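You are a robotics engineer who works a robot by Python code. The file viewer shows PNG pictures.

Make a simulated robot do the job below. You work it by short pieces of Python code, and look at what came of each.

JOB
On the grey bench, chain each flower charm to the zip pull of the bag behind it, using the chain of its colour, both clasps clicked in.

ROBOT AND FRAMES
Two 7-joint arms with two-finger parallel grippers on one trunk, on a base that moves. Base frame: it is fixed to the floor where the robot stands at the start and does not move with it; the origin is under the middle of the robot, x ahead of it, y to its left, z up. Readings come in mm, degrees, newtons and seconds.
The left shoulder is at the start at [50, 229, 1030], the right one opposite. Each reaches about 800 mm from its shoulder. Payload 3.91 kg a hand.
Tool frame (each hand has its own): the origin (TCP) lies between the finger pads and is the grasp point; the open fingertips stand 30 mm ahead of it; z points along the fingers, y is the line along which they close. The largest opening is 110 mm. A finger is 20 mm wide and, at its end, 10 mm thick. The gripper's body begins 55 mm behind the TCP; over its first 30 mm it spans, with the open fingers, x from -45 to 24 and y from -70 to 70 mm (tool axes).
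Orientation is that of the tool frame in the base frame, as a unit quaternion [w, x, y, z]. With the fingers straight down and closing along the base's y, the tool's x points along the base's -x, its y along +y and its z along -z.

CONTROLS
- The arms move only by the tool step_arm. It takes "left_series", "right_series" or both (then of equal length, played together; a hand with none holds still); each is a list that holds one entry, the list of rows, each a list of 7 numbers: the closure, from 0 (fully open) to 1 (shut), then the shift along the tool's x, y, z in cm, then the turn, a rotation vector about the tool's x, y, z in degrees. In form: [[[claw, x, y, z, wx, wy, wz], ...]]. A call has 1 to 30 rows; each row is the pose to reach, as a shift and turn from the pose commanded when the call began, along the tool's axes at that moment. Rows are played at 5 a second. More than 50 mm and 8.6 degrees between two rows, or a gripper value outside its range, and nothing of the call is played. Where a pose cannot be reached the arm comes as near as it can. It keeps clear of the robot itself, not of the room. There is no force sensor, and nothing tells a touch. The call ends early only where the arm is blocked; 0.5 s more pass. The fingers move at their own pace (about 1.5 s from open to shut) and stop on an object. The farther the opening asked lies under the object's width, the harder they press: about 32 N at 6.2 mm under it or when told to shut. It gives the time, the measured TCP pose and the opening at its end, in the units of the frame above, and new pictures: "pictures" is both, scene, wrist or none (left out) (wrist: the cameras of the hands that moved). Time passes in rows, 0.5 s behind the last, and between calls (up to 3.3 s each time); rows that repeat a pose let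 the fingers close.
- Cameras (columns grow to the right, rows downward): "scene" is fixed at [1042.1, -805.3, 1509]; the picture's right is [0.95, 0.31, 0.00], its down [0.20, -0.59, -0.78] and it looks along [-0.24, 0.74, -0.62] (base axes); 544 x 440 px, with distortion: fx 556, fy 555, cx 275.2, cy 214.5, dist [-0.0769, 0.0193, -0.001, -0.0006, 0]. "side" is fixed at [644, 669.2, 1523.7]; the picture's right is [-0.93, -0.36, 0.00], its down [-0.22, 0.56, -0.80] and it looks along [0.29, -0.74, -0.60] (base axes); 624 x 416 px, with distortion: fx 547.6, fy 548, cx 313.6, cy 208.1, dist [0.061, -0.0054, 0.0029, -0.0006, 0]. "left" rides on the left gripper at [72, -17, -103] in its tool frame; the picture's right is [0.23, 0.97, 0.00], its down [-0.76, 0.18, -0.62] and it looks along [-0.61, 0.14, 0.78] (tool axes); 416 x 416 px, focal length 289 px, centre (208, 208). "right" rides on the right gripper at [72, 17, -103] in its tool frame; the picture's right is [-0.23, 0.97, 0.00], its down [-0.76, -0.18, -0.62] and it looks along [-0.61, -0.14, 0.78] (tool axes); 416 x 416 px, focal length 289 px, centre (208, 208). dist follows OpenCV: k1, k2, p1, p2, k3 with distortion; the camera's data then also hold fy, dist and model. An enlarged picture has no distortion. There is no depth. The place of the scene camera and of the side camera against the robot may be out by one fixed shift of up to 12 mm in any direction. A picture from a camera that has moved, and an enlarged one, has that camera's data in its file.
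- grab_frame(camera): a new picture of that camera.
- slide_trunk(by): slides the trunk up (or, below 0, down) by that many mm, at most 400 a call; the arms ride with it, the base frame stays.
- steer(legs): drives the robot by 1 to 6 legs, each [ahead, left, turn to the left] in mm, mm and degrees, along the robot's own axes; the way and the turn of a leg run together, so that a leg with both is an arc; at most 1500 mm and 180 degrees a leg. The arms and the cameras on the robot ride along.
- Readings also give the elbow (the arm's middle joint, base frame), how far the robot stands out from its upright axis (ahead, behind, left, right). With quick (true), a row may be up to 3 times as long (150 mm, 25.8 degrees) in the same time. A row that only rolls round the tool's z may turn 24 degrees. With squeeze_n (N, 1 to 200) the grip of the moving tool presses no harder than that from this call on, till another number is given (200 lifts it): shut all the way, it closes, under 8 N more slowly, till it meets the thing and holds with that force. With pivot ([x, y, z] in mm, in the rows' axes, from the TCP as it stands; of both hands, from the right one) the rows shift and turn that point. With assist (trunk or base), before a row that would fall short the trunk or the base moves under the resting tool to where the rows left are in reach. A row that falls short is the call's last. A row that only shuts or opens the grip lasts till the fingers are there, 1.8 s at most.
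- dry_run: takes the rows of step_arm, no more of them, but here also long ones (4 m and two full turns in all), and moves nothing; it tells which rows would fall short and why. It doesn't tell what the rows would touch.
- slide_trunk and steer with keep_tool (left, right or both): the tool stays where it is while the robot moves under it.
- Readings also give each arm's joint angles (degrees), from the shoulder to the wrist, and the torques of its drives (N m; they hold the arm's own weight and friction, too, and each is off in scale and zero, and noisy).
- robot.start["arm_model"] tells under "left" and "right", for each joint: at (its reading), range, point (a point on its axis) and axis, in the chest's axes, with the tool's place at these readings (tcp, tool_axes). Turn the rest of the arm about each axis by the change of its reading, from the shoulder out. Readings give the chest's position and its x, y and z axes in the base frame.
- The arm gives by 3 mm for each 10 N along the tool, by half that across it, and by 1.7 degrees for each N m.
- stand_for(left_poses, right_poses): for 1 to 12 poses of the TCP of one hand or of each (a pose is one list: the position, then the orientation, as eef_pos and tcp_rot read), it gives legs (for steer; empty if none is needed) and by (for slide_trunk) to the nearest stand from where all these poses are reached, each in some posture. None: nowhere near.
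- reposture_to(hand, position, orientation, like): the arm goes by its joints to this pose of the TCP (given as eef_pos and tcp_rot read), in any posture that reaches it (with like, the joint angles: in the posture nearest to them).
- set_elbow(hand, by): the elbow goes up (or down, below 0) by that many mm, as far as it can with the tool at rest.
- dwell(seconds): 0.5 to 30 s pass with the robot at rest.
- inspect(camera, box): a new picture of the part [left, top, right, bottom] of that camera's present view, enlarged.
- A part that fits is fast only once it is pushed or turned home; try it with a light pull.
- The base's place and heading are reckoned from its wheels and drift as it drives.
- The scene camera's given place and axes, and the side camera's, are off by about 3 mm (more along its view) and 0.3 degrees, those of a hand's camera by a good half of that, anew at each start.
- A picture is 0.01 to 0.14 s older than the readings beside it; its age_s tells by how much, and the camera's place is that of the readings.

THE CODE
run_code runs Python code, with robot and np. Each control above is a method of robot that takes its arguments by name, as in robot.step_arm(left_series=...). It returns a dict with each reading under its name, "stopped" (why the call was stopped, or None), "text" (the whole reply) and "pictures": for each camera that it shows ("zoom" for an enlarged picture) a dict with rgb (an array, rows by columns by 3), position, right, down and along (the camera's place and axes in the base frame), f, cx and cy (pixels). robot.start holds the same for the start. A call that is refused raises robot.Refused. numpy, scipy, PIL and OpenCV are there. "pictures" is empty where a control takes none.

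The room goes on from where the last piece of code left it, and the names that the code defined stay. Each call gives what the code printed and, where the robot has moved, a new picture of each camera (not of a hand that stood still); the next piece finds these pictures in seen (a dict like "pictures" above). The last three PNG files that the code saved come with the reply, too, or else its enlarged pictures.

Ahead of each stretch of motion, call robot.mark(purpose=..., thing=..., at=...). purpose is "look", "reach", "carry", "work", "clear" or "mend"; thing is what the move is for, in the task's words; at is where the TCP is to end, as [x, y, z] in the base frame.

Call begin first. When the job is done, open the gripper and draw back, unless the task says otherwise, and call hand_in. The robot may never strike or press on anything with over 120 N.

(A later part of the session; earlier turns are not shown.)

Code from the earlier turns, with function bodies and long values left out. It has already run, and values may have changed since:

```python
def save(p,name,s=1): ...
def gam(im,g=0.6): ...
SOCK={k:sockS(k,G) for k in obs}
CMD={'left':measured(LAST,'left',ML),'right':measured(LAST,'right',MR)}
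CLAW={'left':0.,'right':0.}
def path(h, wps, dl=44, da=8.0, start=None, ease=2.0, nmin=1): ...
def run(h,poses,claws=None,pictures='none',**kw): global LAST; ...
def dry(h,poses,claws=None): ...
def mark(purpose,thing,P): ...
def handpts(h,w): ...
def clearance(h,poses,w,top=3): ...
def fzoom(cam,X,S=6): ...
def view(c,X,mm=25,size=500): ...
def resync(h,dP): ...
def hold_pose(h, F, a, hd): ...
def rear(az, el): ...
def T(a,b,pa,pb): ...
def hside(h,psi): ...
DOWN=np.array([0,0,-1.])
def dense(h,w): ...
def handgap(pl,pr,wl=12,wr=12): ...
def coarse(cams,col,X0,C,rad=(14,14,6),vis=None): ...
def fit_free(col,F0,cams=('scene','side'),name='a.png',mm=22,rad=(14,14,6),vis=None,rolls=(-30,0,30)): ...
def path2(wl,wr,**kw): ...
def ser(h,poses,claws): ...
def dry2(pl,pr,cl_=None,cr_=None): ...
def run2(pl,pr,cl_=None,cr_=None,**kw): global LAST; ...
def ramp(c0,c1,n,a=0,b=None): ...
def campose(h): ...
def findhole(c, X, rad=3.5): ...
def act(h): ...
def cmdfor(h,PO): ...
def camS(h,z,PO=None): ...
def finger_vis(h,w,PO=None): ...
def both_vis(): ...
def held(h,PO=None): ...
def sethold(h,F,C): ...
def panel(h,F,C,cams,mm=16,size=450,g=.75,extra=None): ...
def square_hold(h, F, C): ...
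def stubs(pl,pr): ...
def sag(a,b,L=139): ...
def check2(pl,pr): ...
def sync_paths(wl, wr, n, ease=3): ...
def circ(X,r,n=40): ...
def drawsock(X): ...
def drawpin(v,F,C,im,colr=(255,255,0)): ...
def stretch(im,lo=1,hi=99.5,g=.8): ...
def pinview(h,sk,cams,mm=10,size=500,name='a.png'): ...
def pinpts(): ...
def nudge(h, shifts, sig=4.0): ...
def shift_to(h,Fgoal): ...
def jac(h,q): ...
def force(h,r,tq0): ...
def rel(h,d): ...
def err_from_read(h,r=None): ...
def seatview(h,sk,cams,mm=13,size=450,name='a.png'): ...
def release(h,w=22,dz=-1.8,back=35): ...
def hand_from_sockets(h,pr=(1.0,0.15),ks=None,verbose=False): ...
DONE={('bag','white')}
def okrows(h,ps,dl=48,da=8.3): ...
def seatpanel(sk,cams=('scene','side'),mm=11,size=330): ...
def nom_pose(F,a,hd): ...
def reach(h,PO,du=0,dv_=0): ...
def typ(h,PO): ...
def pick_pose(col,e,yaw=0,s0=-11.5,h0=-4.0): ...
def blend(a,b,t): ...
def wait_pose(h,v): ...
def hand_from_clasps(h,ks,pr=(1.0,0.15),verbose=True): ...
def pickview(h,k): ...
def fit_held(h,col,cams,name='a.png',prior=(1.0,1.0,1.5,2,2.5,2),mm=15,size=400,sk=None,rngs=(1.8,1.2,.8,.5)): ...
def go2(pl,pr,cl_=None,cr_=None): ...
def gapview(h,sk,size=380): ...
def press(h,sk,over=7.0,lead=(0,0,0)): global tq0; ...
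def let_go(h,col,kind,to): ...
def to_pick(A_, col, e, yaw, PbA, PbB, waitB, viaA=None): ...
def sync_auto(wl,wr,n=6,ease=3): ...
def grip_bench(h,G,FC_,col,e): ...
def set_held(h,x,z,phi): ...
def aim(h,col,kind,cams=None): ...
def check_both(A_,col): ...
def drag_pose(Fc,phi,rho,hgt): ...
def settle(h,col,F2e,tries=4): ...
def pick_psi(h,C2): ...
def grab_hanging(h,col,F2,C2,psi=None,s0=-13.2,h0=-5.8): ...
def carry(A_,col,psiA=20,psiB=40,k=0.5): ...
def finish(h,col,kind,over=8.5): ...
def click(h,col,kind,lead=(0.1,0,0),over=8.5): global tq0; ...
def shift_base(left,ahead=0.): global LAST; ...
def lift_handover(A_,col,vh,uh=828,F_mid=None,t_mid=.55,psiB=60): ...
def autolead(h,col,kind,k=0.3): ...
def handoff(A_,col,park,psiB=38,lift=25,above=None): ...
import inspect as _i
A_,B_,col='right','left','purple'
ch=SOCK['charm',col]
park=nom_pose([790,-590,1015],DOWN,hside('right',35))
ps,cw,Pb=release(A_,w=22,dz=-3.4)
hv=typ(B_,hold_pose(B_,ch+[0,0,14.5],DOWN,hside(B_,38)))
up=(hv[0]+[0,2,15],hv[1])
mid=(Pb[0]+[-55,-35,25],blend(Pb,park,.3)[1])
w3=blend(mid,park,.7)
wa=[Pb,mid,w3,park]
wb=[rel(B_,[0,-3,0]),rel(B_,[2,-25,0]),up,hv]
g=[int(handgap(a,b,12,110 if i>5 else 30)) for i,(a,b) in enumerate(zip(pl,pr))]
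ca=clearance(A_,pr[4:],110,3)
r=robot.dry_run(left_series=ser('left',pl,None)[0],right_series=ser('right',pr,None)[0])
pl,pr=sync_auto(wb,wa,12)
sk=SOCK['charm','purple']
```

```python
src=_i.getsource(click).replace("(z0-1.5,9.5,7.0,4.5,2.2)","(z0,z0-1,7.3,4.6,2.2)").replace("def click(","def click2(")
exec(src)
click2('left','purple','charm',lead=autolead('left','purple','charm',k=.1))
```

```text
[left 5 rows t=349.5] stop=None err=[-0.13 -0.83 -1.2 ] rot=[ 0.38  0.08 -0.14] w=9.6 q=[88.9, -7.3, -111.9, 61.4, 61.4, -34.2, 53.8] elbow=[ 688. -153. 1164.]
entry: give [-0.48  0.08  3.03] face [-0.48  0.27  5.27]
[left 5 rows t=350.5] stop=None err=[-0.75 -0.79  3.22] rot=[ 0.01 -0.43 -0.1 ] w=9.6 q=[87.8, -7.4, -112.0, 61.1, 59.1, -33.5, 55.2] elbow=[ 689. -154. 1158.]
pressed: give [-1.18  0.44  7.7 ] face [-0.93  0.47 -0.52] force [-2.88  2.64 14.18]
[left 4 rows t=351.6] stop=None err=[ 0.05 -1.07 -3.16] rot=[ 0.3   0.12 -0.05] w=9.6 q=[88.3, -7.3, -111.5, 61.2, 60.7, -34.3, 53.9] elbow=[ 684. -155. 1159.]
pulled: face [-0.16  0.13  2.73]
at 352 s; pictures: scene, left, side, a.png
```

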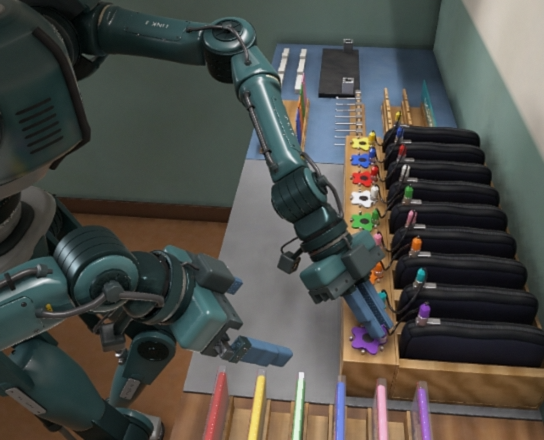

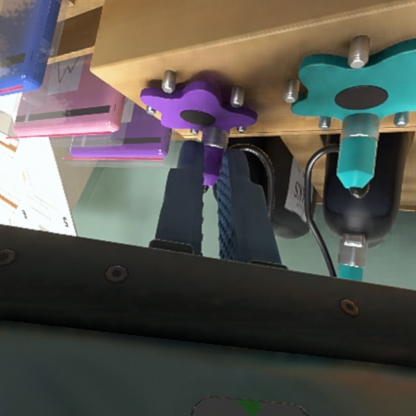

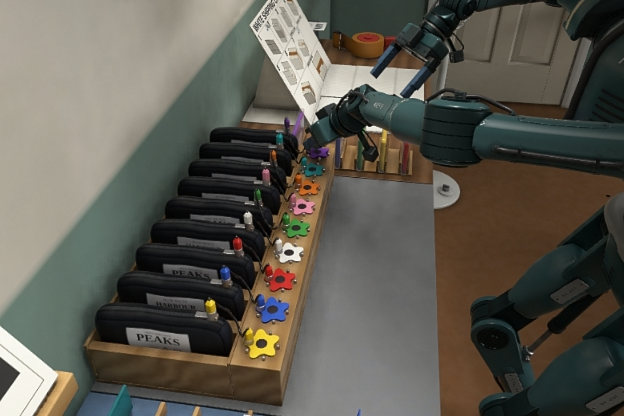

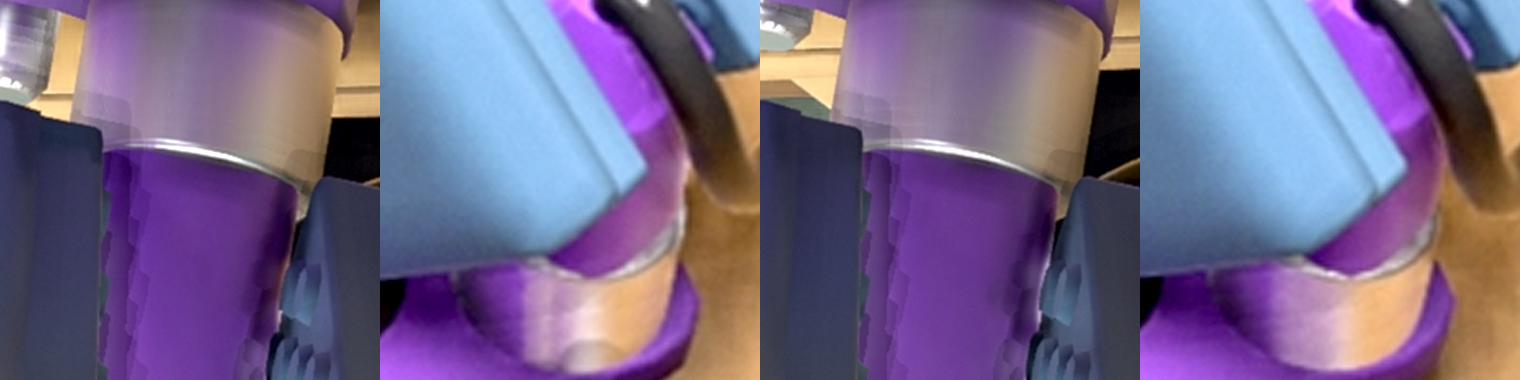

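```python
park=nom_pose([785,-300,1005],DOWN,hside('left',42))
Pb0=release('left',w=21,dz=-2.2)[2]
mb=blend(Pb0,park,.4); mb=(mb[0]+[0,0,18],mb[1])
ps=path('left',[Pb0,mb,park]); print(len(ps),clearance('left',ps[2:],60,2),[int(handgap(p,CMD['right'],110,110)) for p in ps],dry('left',ps))
Pb=let_go('left','purple','charm',park[0])
ps=path('left',[Pb,mb,park],nmin=9)
run('left',ps,ramp(CLAW['left'],0.,len(ps),3))
print(len(DONE),sorted(DONE))
```

```text
9 every row is in reach
9 [((53.5, 0), ('fing', 'bags')), ((57.6, 0), ('fing', 'charms'))] [85, 81, 79, 90, 104, 125, 152, 176, 185] {'stopped': None, 'text': 'every row is in reach', 'every row is in reach': '', 'pictures': {}}
[left 2 rows t=352.2] stop=None err=[ 0.18 -1.72 -3.8 ] rot=[ 0.37  0.08 -0.05] w=20.7 q=[88.0, -7.5, -111.6, 60.8, 60.5, -34.2, 53.8] elbow=[ 685. -157. 1161.]
[left 9 rows t=354.4] stop=None err=[-0.24 -3.91 -0.1 ] rot=[0.24 0.06 0.15] w=109.8 q=[109.3, 39.5, -112.9, 128.2, 53.4, -45.3, 65.5] elbow=[ 620.   86. 1248.]
18 [('bag', 'blue'), ('bag', 'green'), ('bag', 'orange'), ('bag', 'pink'), ('bag', 'purple'), ('bag', 'red'), ('bag', 'teal'), ('bag', 'white'), ('bag', 'yellow'), ('charm', 'blue'), ('charm', 'green'), ('charm', 'orange'), ('charm', 'pink'), ('charm', 'purple'), ('charm', 'red'), ('charm', 'teal'), ('charm', 'white'), ('charm', 'yellow')]
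at 354 s; pictures: scene, left, side
```

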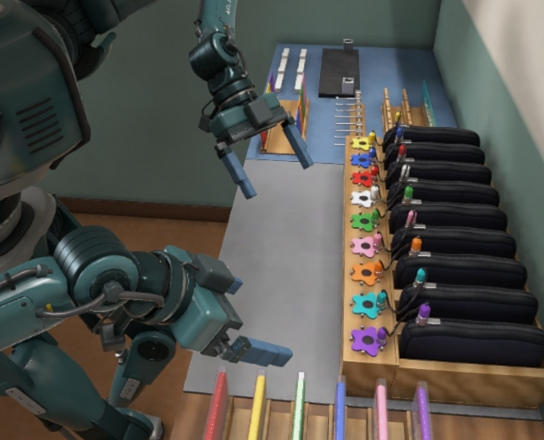

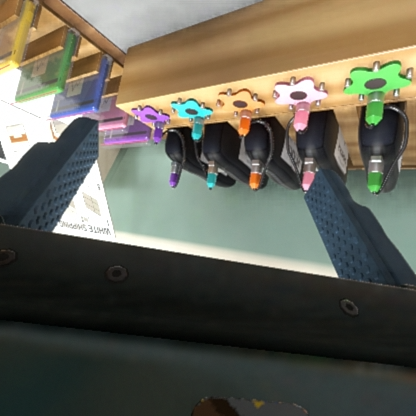

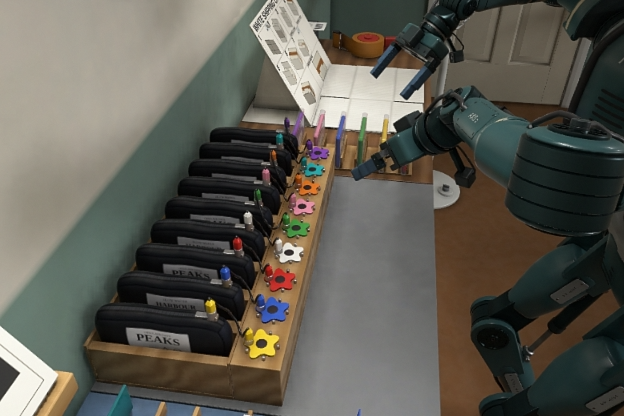

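```python
cols=sorted({c for k,c in SOCK},key=lambda c:-SOCK['bag',c][1]); print(cols)
for cam,nm in (('side','a.png'),('scene','b.png')):
    rows_=[]
    for kind in('bag','charm'):
        ims=[]
        for c in cols:
            X=SOCK[kind,c]; v=view(fzoom(cam,X+[0,0,4]),X+[0,0,5],17,200); im=gam(v['rgb'],.75)
            ims.append(im)
        rows_.append(np.hstack(ims))
    save(np.vstack(rows_),nm)
a=robot.start['pictures']; out=[]
for cam in('scene','side'):
    b=robot.grab_frame(camera=cam)['pictures'][cam]['rgb']; s=a[cam]['rgb']
    d=np.clip(np.abs(b.astype(int)-s.astype(int)).max(2)*3,0,255).astype(np.uint8)
    im=np.hstack([s,b,np.dstack([d]*3)]); out.append(np.pad(im,((0,0),(0,1872-im.shape[1]),(0,0))))
save(np.vstack(out),'c.png')
```

```text
['yellow', 'blue', 'red', 'white', 'green', 'pink', 'orange', 'teal', 'purple']
at 354 s; pictures: a.png, b.png, c.png
```

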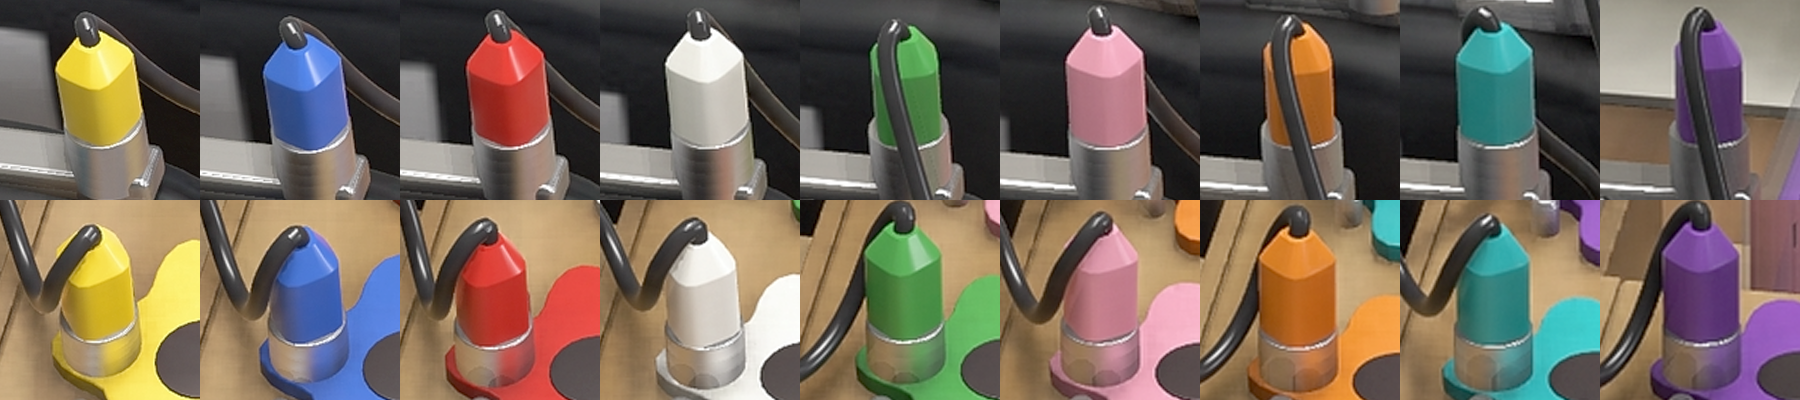

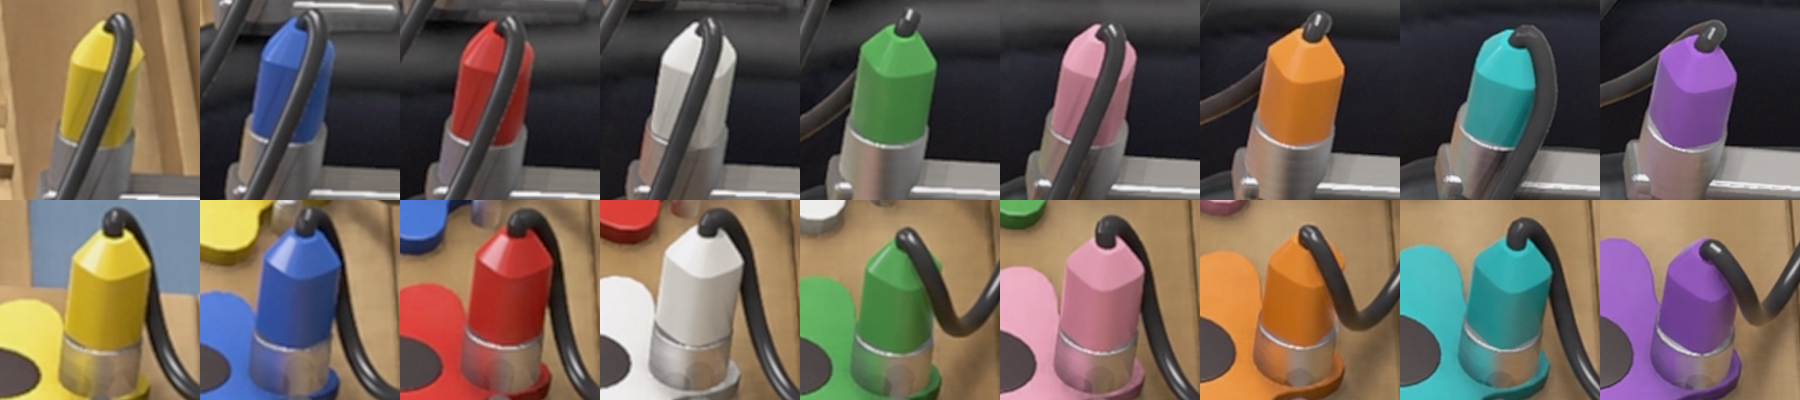

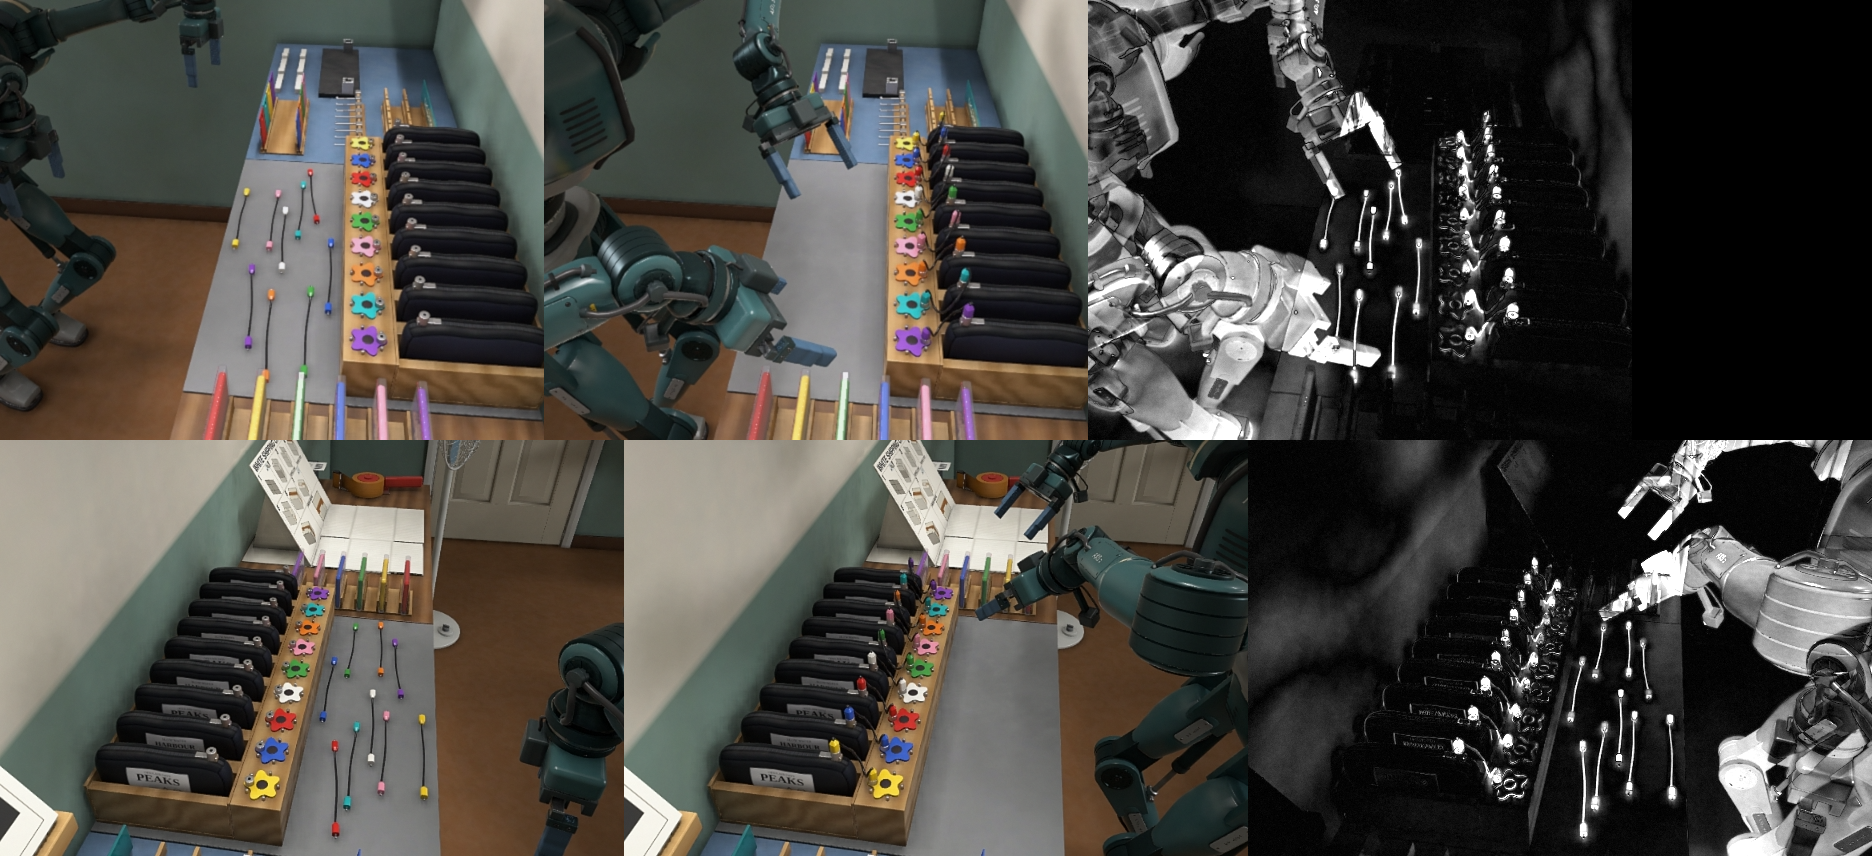

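Request:
hand_in()

```text
Handed in.
```

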